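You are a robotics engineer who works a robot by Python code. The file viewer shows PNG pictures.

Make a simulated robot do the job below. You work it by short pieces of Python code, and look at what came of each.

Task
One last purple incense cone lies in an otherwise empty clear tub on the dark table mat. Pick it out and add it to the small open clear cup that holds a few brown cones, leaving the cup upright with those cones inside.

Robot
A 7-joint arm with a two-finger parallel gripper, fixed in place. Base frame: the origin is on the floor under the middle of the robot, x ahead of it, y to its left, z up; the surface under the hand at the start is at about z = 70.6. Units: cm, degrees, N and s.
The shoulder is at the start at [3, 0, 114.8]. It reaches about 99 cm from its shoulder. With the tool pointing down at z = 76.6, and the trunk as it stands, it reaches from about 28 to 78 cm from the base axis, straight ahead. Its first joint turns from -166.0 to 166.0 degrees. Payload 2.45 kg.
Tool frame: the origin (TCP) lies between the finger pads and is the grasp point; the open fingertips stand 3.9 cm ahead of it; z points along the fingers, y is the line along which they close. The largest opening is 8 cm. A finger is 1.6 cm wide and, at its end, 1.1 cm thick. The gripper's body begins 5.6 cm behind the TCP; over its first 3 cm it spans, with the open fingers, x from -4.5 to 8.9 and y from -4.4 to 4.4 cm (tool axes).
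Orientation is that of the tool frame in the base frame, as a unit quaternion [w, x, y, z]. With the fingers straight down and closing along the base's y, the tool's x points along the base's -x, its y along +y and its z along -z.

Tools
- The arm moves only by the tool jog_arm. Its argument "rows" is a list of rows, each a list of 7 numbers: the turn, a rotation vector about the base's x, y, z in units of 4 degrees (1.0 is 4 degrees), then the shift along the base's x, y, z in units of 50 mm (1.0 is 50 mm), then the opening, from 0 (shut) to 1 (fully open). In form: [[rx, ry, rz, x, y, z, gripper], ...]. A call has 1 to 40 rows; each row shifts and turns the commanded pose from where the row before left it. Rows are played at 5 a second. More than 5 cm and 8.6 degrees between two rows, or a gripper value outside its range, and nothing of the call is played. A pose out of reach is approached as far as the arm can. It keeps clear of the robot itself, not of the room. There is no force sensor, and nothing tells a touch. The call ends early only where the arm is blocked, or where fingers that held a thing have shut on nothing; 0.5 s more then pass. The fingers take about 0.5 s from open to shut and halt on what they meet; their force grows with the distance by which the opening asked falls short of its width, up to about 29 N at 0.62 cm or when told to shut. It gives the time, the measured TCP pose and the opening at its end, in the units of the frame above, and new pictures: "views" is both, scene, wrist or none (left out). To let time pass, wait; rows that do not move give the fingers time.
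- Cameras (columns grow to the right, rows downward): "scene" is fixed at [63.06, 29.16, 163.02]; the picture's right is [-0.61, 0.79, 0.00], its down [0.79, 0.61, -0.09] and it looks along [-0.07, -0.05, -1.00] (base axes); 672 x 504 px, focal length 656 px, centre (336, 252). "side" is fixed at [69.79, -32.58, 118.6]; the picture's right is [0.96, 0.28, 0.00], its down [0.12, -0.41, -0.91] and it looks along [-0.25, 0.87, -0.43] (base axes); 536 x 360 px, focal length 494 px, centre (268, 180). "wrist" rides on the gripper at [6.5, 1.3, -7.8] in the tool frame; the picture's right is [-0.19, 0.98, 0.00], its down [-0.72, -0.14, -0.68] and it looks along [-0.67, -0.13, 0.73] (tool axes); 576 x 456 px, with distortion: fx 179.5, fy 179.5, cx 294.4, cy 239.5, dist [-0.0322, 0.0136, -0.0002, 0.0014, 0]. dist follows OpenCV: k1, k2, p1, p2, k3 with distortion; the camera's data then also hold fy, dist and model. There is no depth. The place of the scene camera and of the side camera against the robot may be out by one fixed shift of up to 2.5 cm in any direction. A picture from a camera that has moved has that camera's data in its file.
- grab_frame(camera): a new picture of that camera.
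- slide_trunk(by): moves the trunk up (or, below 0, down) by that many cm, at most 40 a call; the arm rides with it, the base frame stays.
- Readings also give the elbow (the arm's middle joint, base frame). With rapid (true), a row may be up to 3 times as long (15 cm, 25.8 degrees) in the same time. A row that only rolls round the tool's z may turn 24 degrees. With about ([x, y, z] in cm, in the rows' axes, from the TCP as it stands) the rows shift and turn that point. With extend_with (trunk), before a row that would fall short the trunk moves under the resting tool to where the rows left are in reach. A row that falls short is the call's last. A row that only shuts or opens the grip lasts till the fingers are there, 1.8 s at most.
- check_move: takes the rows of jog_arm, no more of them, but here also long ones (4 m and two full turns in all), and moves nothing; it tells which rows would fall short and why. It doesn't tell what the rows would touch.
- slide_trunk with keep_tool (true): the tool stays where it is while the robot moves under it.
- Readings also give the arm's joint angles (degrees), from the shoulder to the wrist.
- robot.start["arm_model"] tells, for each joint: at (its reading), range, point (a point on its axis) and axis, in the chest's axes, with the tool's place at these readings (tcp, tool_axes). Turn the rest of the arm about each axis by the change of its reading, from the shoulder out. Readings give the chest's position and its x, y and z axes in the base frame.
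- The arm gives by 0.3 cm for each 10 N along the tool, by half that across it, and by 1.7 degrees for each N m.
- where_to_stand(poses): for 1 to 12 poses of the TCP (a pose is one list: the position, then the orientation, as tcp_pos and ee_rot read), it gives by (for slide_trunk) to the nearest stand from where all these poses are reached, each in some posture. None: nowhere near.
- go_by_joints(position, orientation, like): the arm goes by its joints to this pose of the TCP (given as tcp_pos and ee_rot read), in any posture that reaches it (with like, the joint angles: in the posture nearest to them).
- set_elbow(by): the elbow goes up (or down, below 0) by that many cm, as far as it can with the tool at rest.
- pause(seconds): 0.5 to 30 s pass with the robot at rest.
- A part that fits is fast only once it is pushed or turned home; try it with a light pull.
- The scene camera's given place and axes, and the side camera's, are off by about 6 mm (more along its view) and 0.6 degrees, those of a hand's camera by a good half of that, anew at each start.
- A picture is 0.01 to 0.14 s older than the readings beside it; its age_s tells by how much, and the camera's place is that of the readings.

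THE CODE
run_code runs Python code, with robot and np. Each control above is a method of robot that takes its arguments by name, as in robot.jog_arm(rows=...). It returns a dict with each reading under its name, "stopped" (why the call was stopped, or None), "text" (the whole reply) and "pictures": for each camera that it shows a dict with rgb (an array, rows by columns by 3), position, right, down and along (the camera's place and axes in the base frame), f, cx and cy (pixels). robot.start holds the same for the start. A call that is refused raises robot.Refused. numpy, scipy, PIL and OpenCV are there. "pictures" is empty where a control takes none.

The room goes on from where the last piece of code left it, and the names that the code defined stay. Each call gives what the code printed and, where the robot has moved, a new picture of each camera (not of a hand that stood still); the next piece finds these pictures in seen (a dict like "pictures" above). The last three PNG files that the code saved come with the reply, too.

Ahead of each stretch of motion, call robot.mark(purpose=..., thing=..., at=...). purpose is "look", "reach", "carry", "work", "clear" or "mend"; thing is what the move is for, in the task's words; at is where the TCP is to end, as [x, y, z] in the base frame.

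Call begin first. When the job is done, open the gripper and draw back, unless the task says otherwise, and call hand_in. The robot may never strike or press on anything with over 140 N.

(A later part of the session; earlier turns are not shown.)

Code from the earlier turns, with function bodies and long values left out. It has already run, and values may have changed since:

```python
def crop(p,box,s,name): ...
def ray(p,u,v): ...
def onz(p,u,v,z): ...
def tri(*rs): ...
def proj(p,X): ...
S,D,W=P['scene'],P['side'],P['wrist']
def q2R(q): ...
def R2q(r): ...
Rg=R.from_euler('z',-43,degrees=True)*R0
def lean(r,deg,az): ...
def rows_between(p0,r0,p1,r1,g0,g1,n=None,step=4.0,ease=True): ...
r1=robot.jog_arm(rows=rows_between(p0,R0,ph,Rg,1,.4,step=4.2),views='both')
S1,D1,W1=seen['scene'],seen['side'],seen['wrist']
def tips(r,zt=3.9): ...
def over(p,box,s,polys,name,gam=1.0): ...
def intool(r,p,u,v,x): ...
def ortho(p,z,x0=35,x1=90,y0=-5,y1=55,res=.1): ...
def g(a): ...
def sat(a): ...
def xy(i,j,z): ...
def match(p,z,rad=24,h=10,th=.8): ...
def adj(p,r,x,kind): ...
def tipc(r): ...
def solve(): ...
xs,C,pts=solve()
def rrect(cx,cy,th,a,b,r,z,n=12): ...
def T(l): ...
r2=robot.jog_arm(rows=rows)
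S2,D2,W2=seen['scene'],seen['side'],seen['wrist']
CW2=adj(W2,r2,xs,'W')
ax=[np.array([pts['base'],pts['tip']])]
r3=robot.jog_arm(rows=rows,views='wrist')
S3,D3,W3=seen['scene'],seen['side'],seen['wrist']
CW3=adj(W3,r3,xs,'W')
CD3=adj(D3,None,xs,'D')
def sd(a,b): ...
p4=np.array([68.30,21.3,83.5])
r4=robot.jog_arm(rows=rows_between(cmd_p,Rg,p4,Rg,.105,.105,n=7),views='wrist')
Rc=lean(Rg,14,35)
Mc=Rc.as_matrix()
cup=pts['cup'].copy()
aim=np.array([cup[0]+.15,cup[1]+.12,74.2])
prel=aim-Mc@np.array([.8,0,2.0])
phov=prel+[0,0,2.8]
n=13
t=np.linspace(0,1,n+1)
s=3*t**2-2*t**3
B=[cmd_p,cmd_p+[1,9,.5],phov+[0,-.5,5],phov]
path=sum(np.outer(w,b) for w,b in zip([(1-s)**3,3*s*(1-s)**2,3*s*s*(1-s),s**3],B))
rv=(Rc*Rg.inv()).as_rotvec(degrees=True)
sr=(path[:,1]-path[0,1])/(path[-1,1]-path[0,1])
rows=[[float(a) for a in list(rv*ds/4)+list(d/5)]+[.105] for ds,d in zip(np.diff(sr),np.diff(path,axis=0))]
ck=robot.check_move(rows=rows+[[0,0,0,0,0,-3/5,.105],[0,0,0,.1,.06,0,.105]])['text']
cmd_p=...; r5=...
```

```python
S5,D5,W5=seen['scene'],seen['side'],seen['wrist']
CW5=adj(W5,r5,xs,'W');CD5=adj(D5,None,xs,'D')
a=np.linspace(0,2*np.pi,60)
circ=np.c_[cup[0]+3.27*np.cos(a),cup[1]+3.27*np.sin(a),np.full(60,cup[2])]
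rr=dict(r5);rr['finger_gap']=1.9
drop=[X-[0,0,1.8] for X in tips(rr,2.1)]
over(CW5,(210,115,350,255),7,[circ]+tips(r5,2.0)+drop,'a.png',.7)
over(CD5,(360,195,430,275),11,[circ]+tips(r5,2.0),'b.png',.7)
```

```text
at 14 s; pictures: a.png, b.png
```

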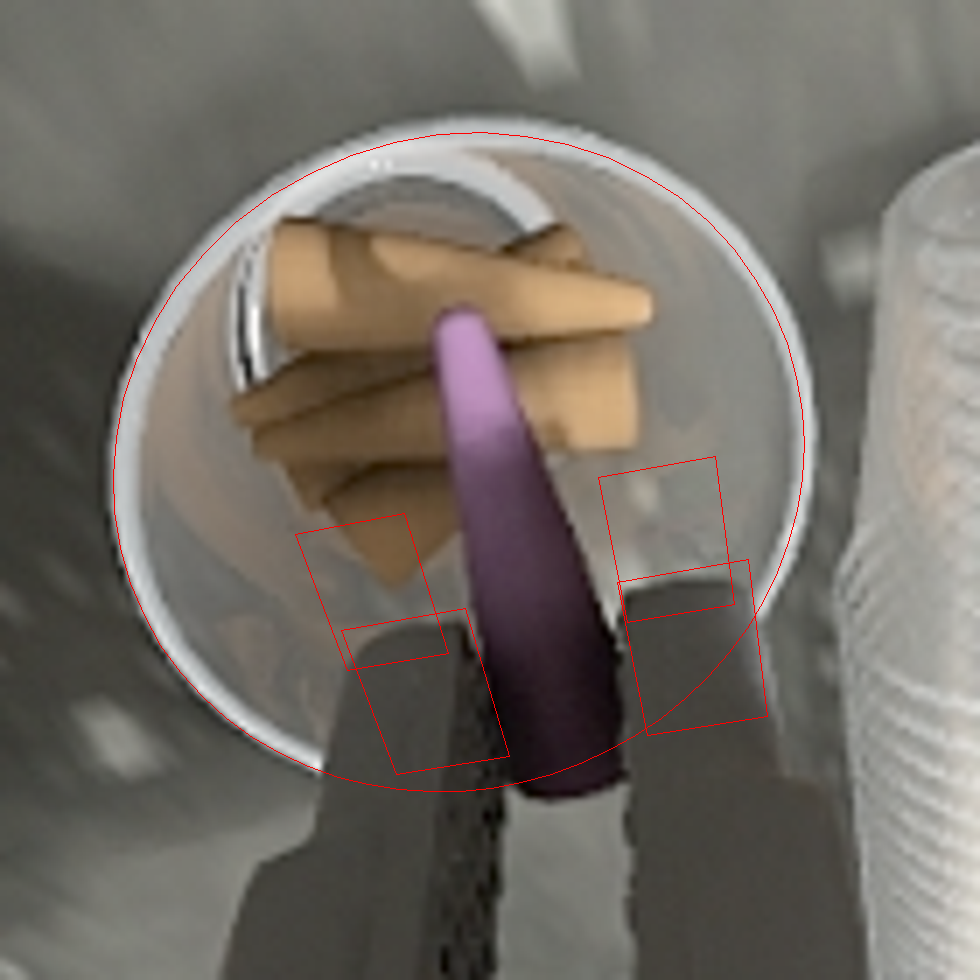

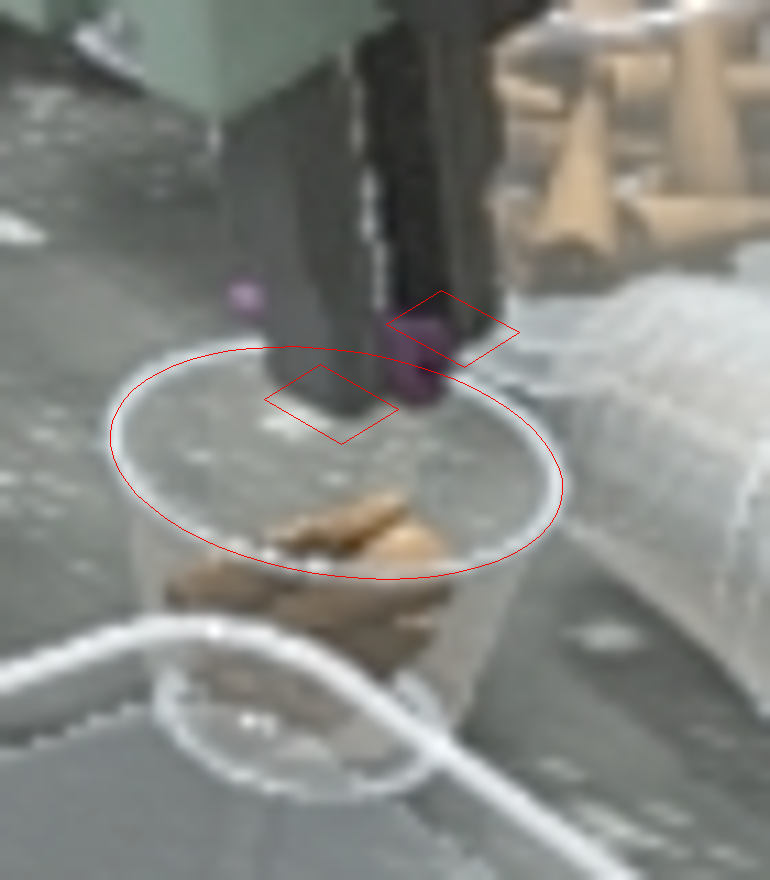

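```python
p6=cmd_p+[-.1,-.05,-3.1]
robot.mark(purpose='carry',thing='purple incense cone',at=p6.round(2).tolist())
rows=rows_between(cmd_p,Rc,p6,Rc,.105,.105,n=5)+[[0,0,0,0,0,0,.245]]
r6=robot.jog_arm(rows=rows,views='wrist'); print(r6['text']); cmd_p=p6.copy()
over(r6['pictures']['wrist'],(200,125,370,295),6,[],'a.png',.7)
```

```text
time_s: 15.8
tcp_pos: [70.66, 39.41, 75.85]
ee_rot: [0.066, 0.365, 0.923, 0.101]
finger_gap: 1.98
joint angles: [-30.5, 85.1, -1.8, 40.9, 4.7, 40.3, 70.4]
elbow: [38.05, 20.97, 114.43]
joints allow a turn about the tool's z of: [110.0, -260.0]
trunk travel left (down, up): [-17.6, 36.4]
chest position: [0.04, -0.1, 114.84]
chest axes: [[1.0, 0.0002, -0.0004], [-0.0002, 1.0, -0.0002], [0.0004, 0.0002, 1.0]]
at 16 s; pictures: scene, wrist, side, a.png
```

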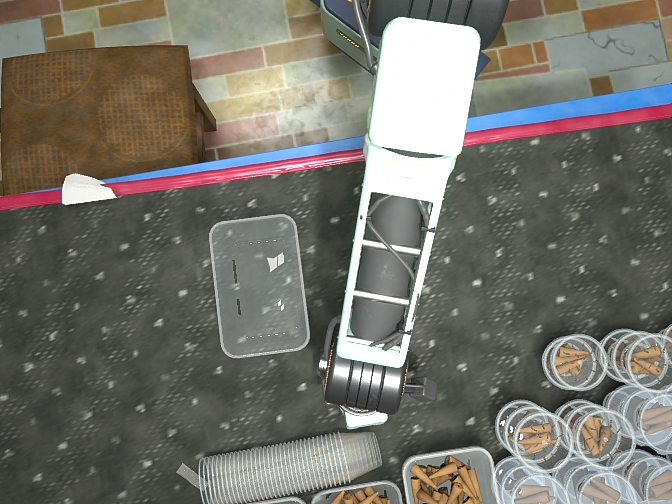

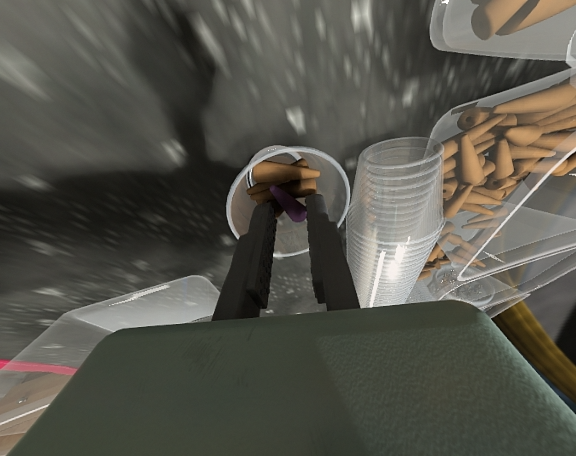

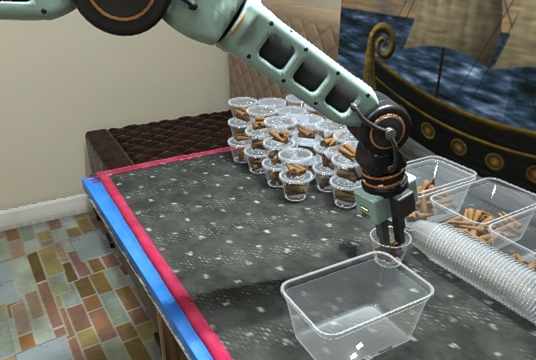

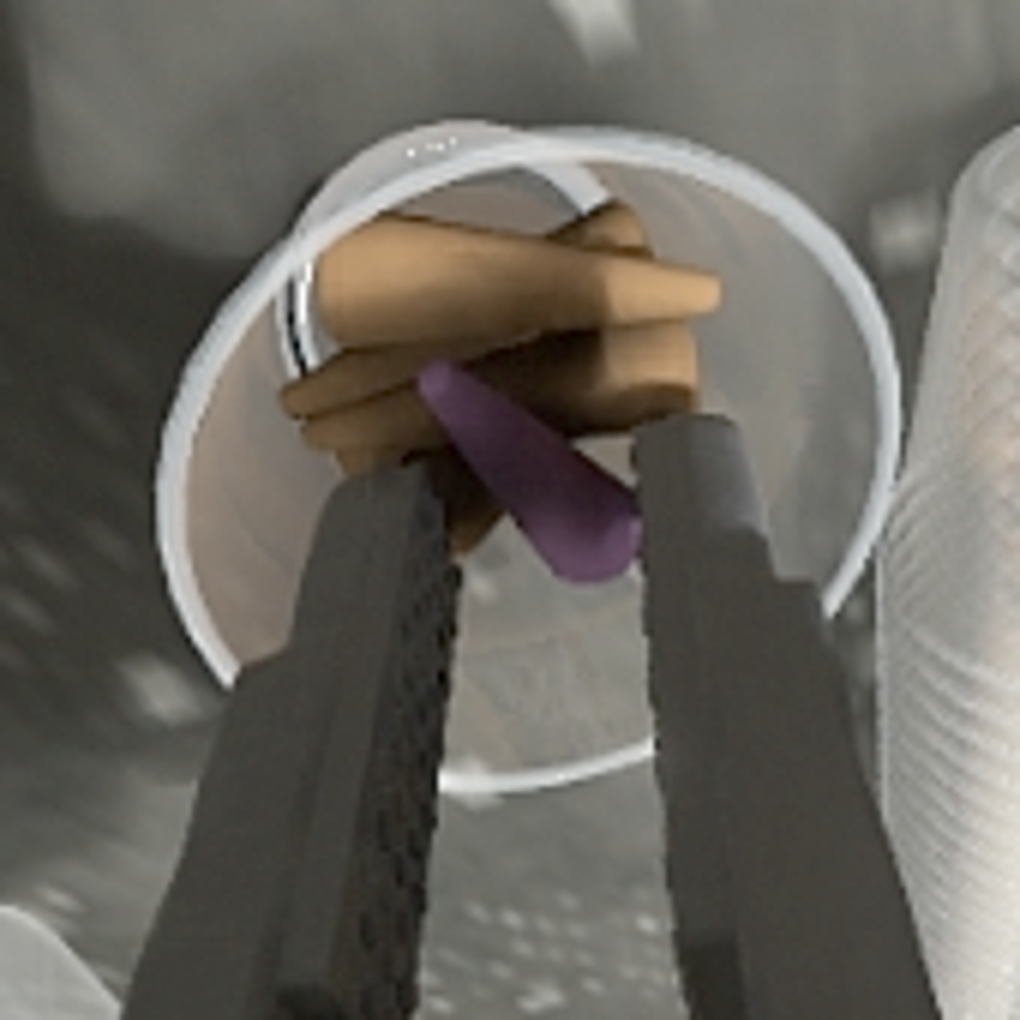

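```python
pe=np.array([62.,34.5,93.])
robot.mark(purpose='clear',thing='small open clear cup',at=pe.tolist())
n=11; t=np.linspace(0,1,n+1); s=3*t**2-2*t**3
B=[cmd_p,cmd_p+[0,0,8],cmd_p+[-2,-1.2,13],pe]
path=sum(np.outer(w,b) for w,b in zip([(1-s)**3,3*s*(1-s)**2,3*s*s*(1-s),s**3],B))
gs=np.interp(path[1:,2]-cmd_p[2],[0,7.5,15],[.245,.245,1])
rows=[[0,0,0]+[float(a) for a in d/5]+[float(g_)] for d,g_ in zip(np.diff(path,axis=0),gs)]
r7=robot.jog_arm(rows=rows); print(r7['text']); cmd_p=pe
S7=robot.grab_frame(camera='scene')['pictures']['scene'];D7=robot.grab_frame(camera='side')['pictures']['side']
over(D7,(365,220,416,272),14,[],'b.png',.9)
over(S7,(333,367,393,427),14,[],'c.png',.9)
```

```text
time_s: 18.8
tcp_pos: [61.87, 34.55, 93.03]
ee_rot: [0.066, 0.363, 0.924, 0.102]
finger_gap: 8.02
joint angles: [-31.1, 51.7, -1.8, 84.0, 5.3, 30.4, 68.8]
elbow: [32.38, 17.7, 137.13]
joints allow a turn about the tool's z of: [140.0, -290.0]
trunk travel left (down, up): [-17.6, 36.4]
chest position: [0.05, -0.1, 114.84]
chest axes: [[1.0, -0.0002, -0.0003], [0.0002, 1.0, -0.0001], [0.0003, 0.0001, 1.0]]
at 19 s; pictures: scene, wrist, side, b.png, c.png
```

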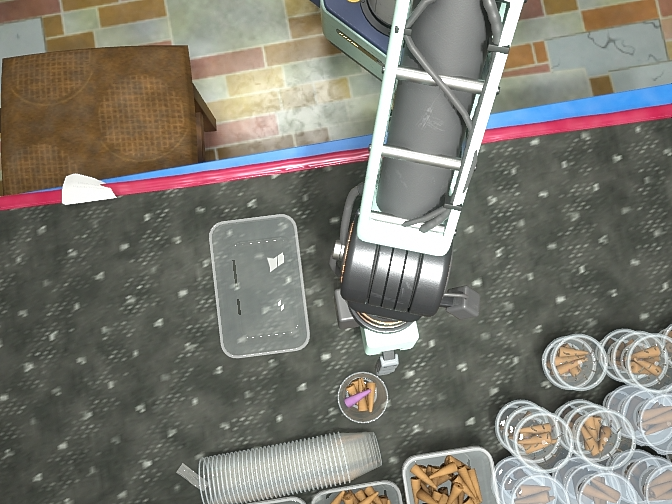

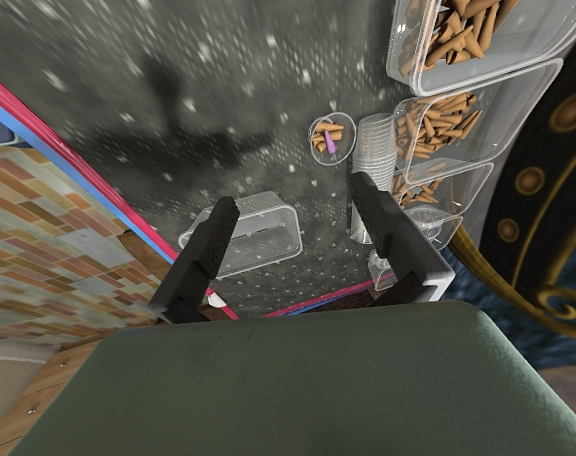

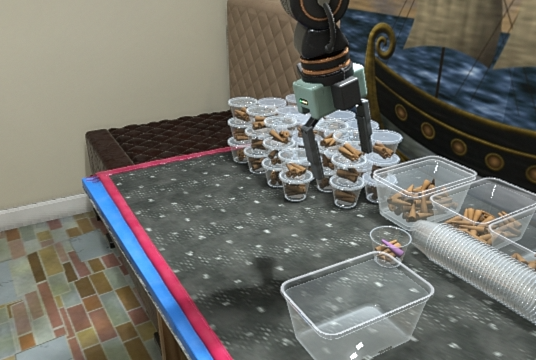

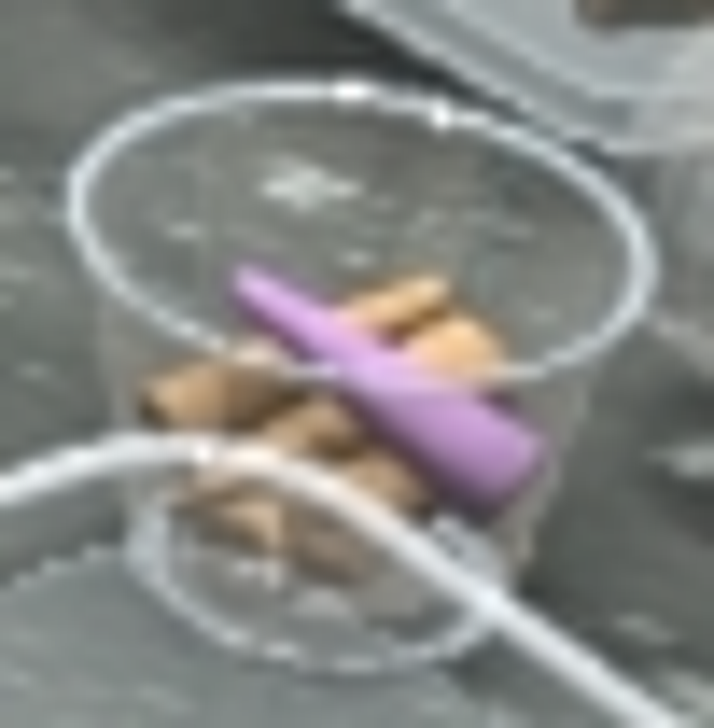

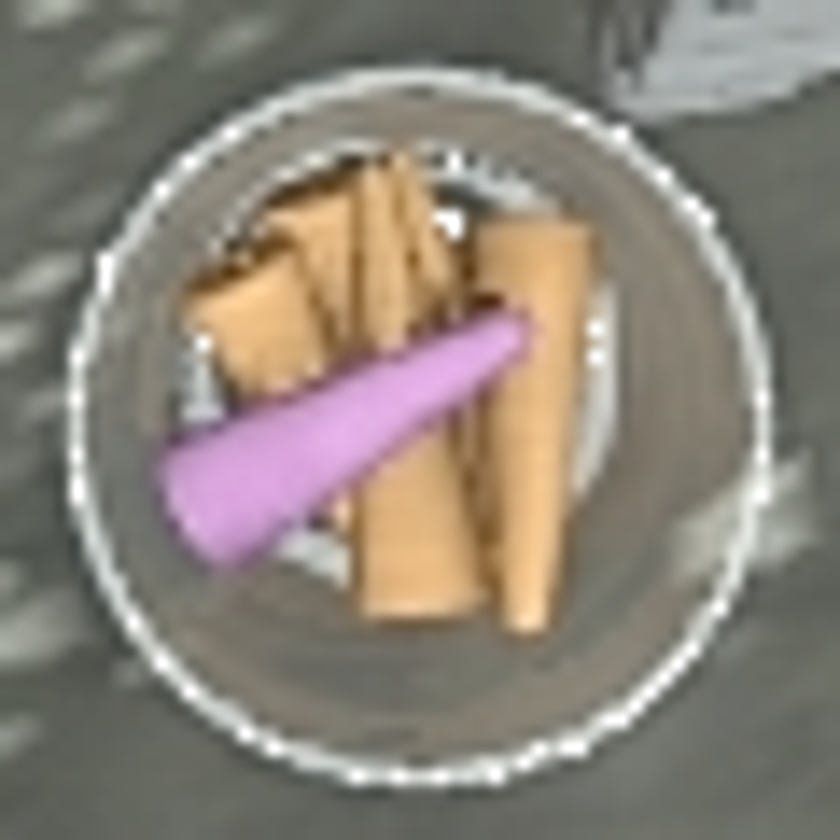

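Request:
hand_in()

```text
Handed in.
```

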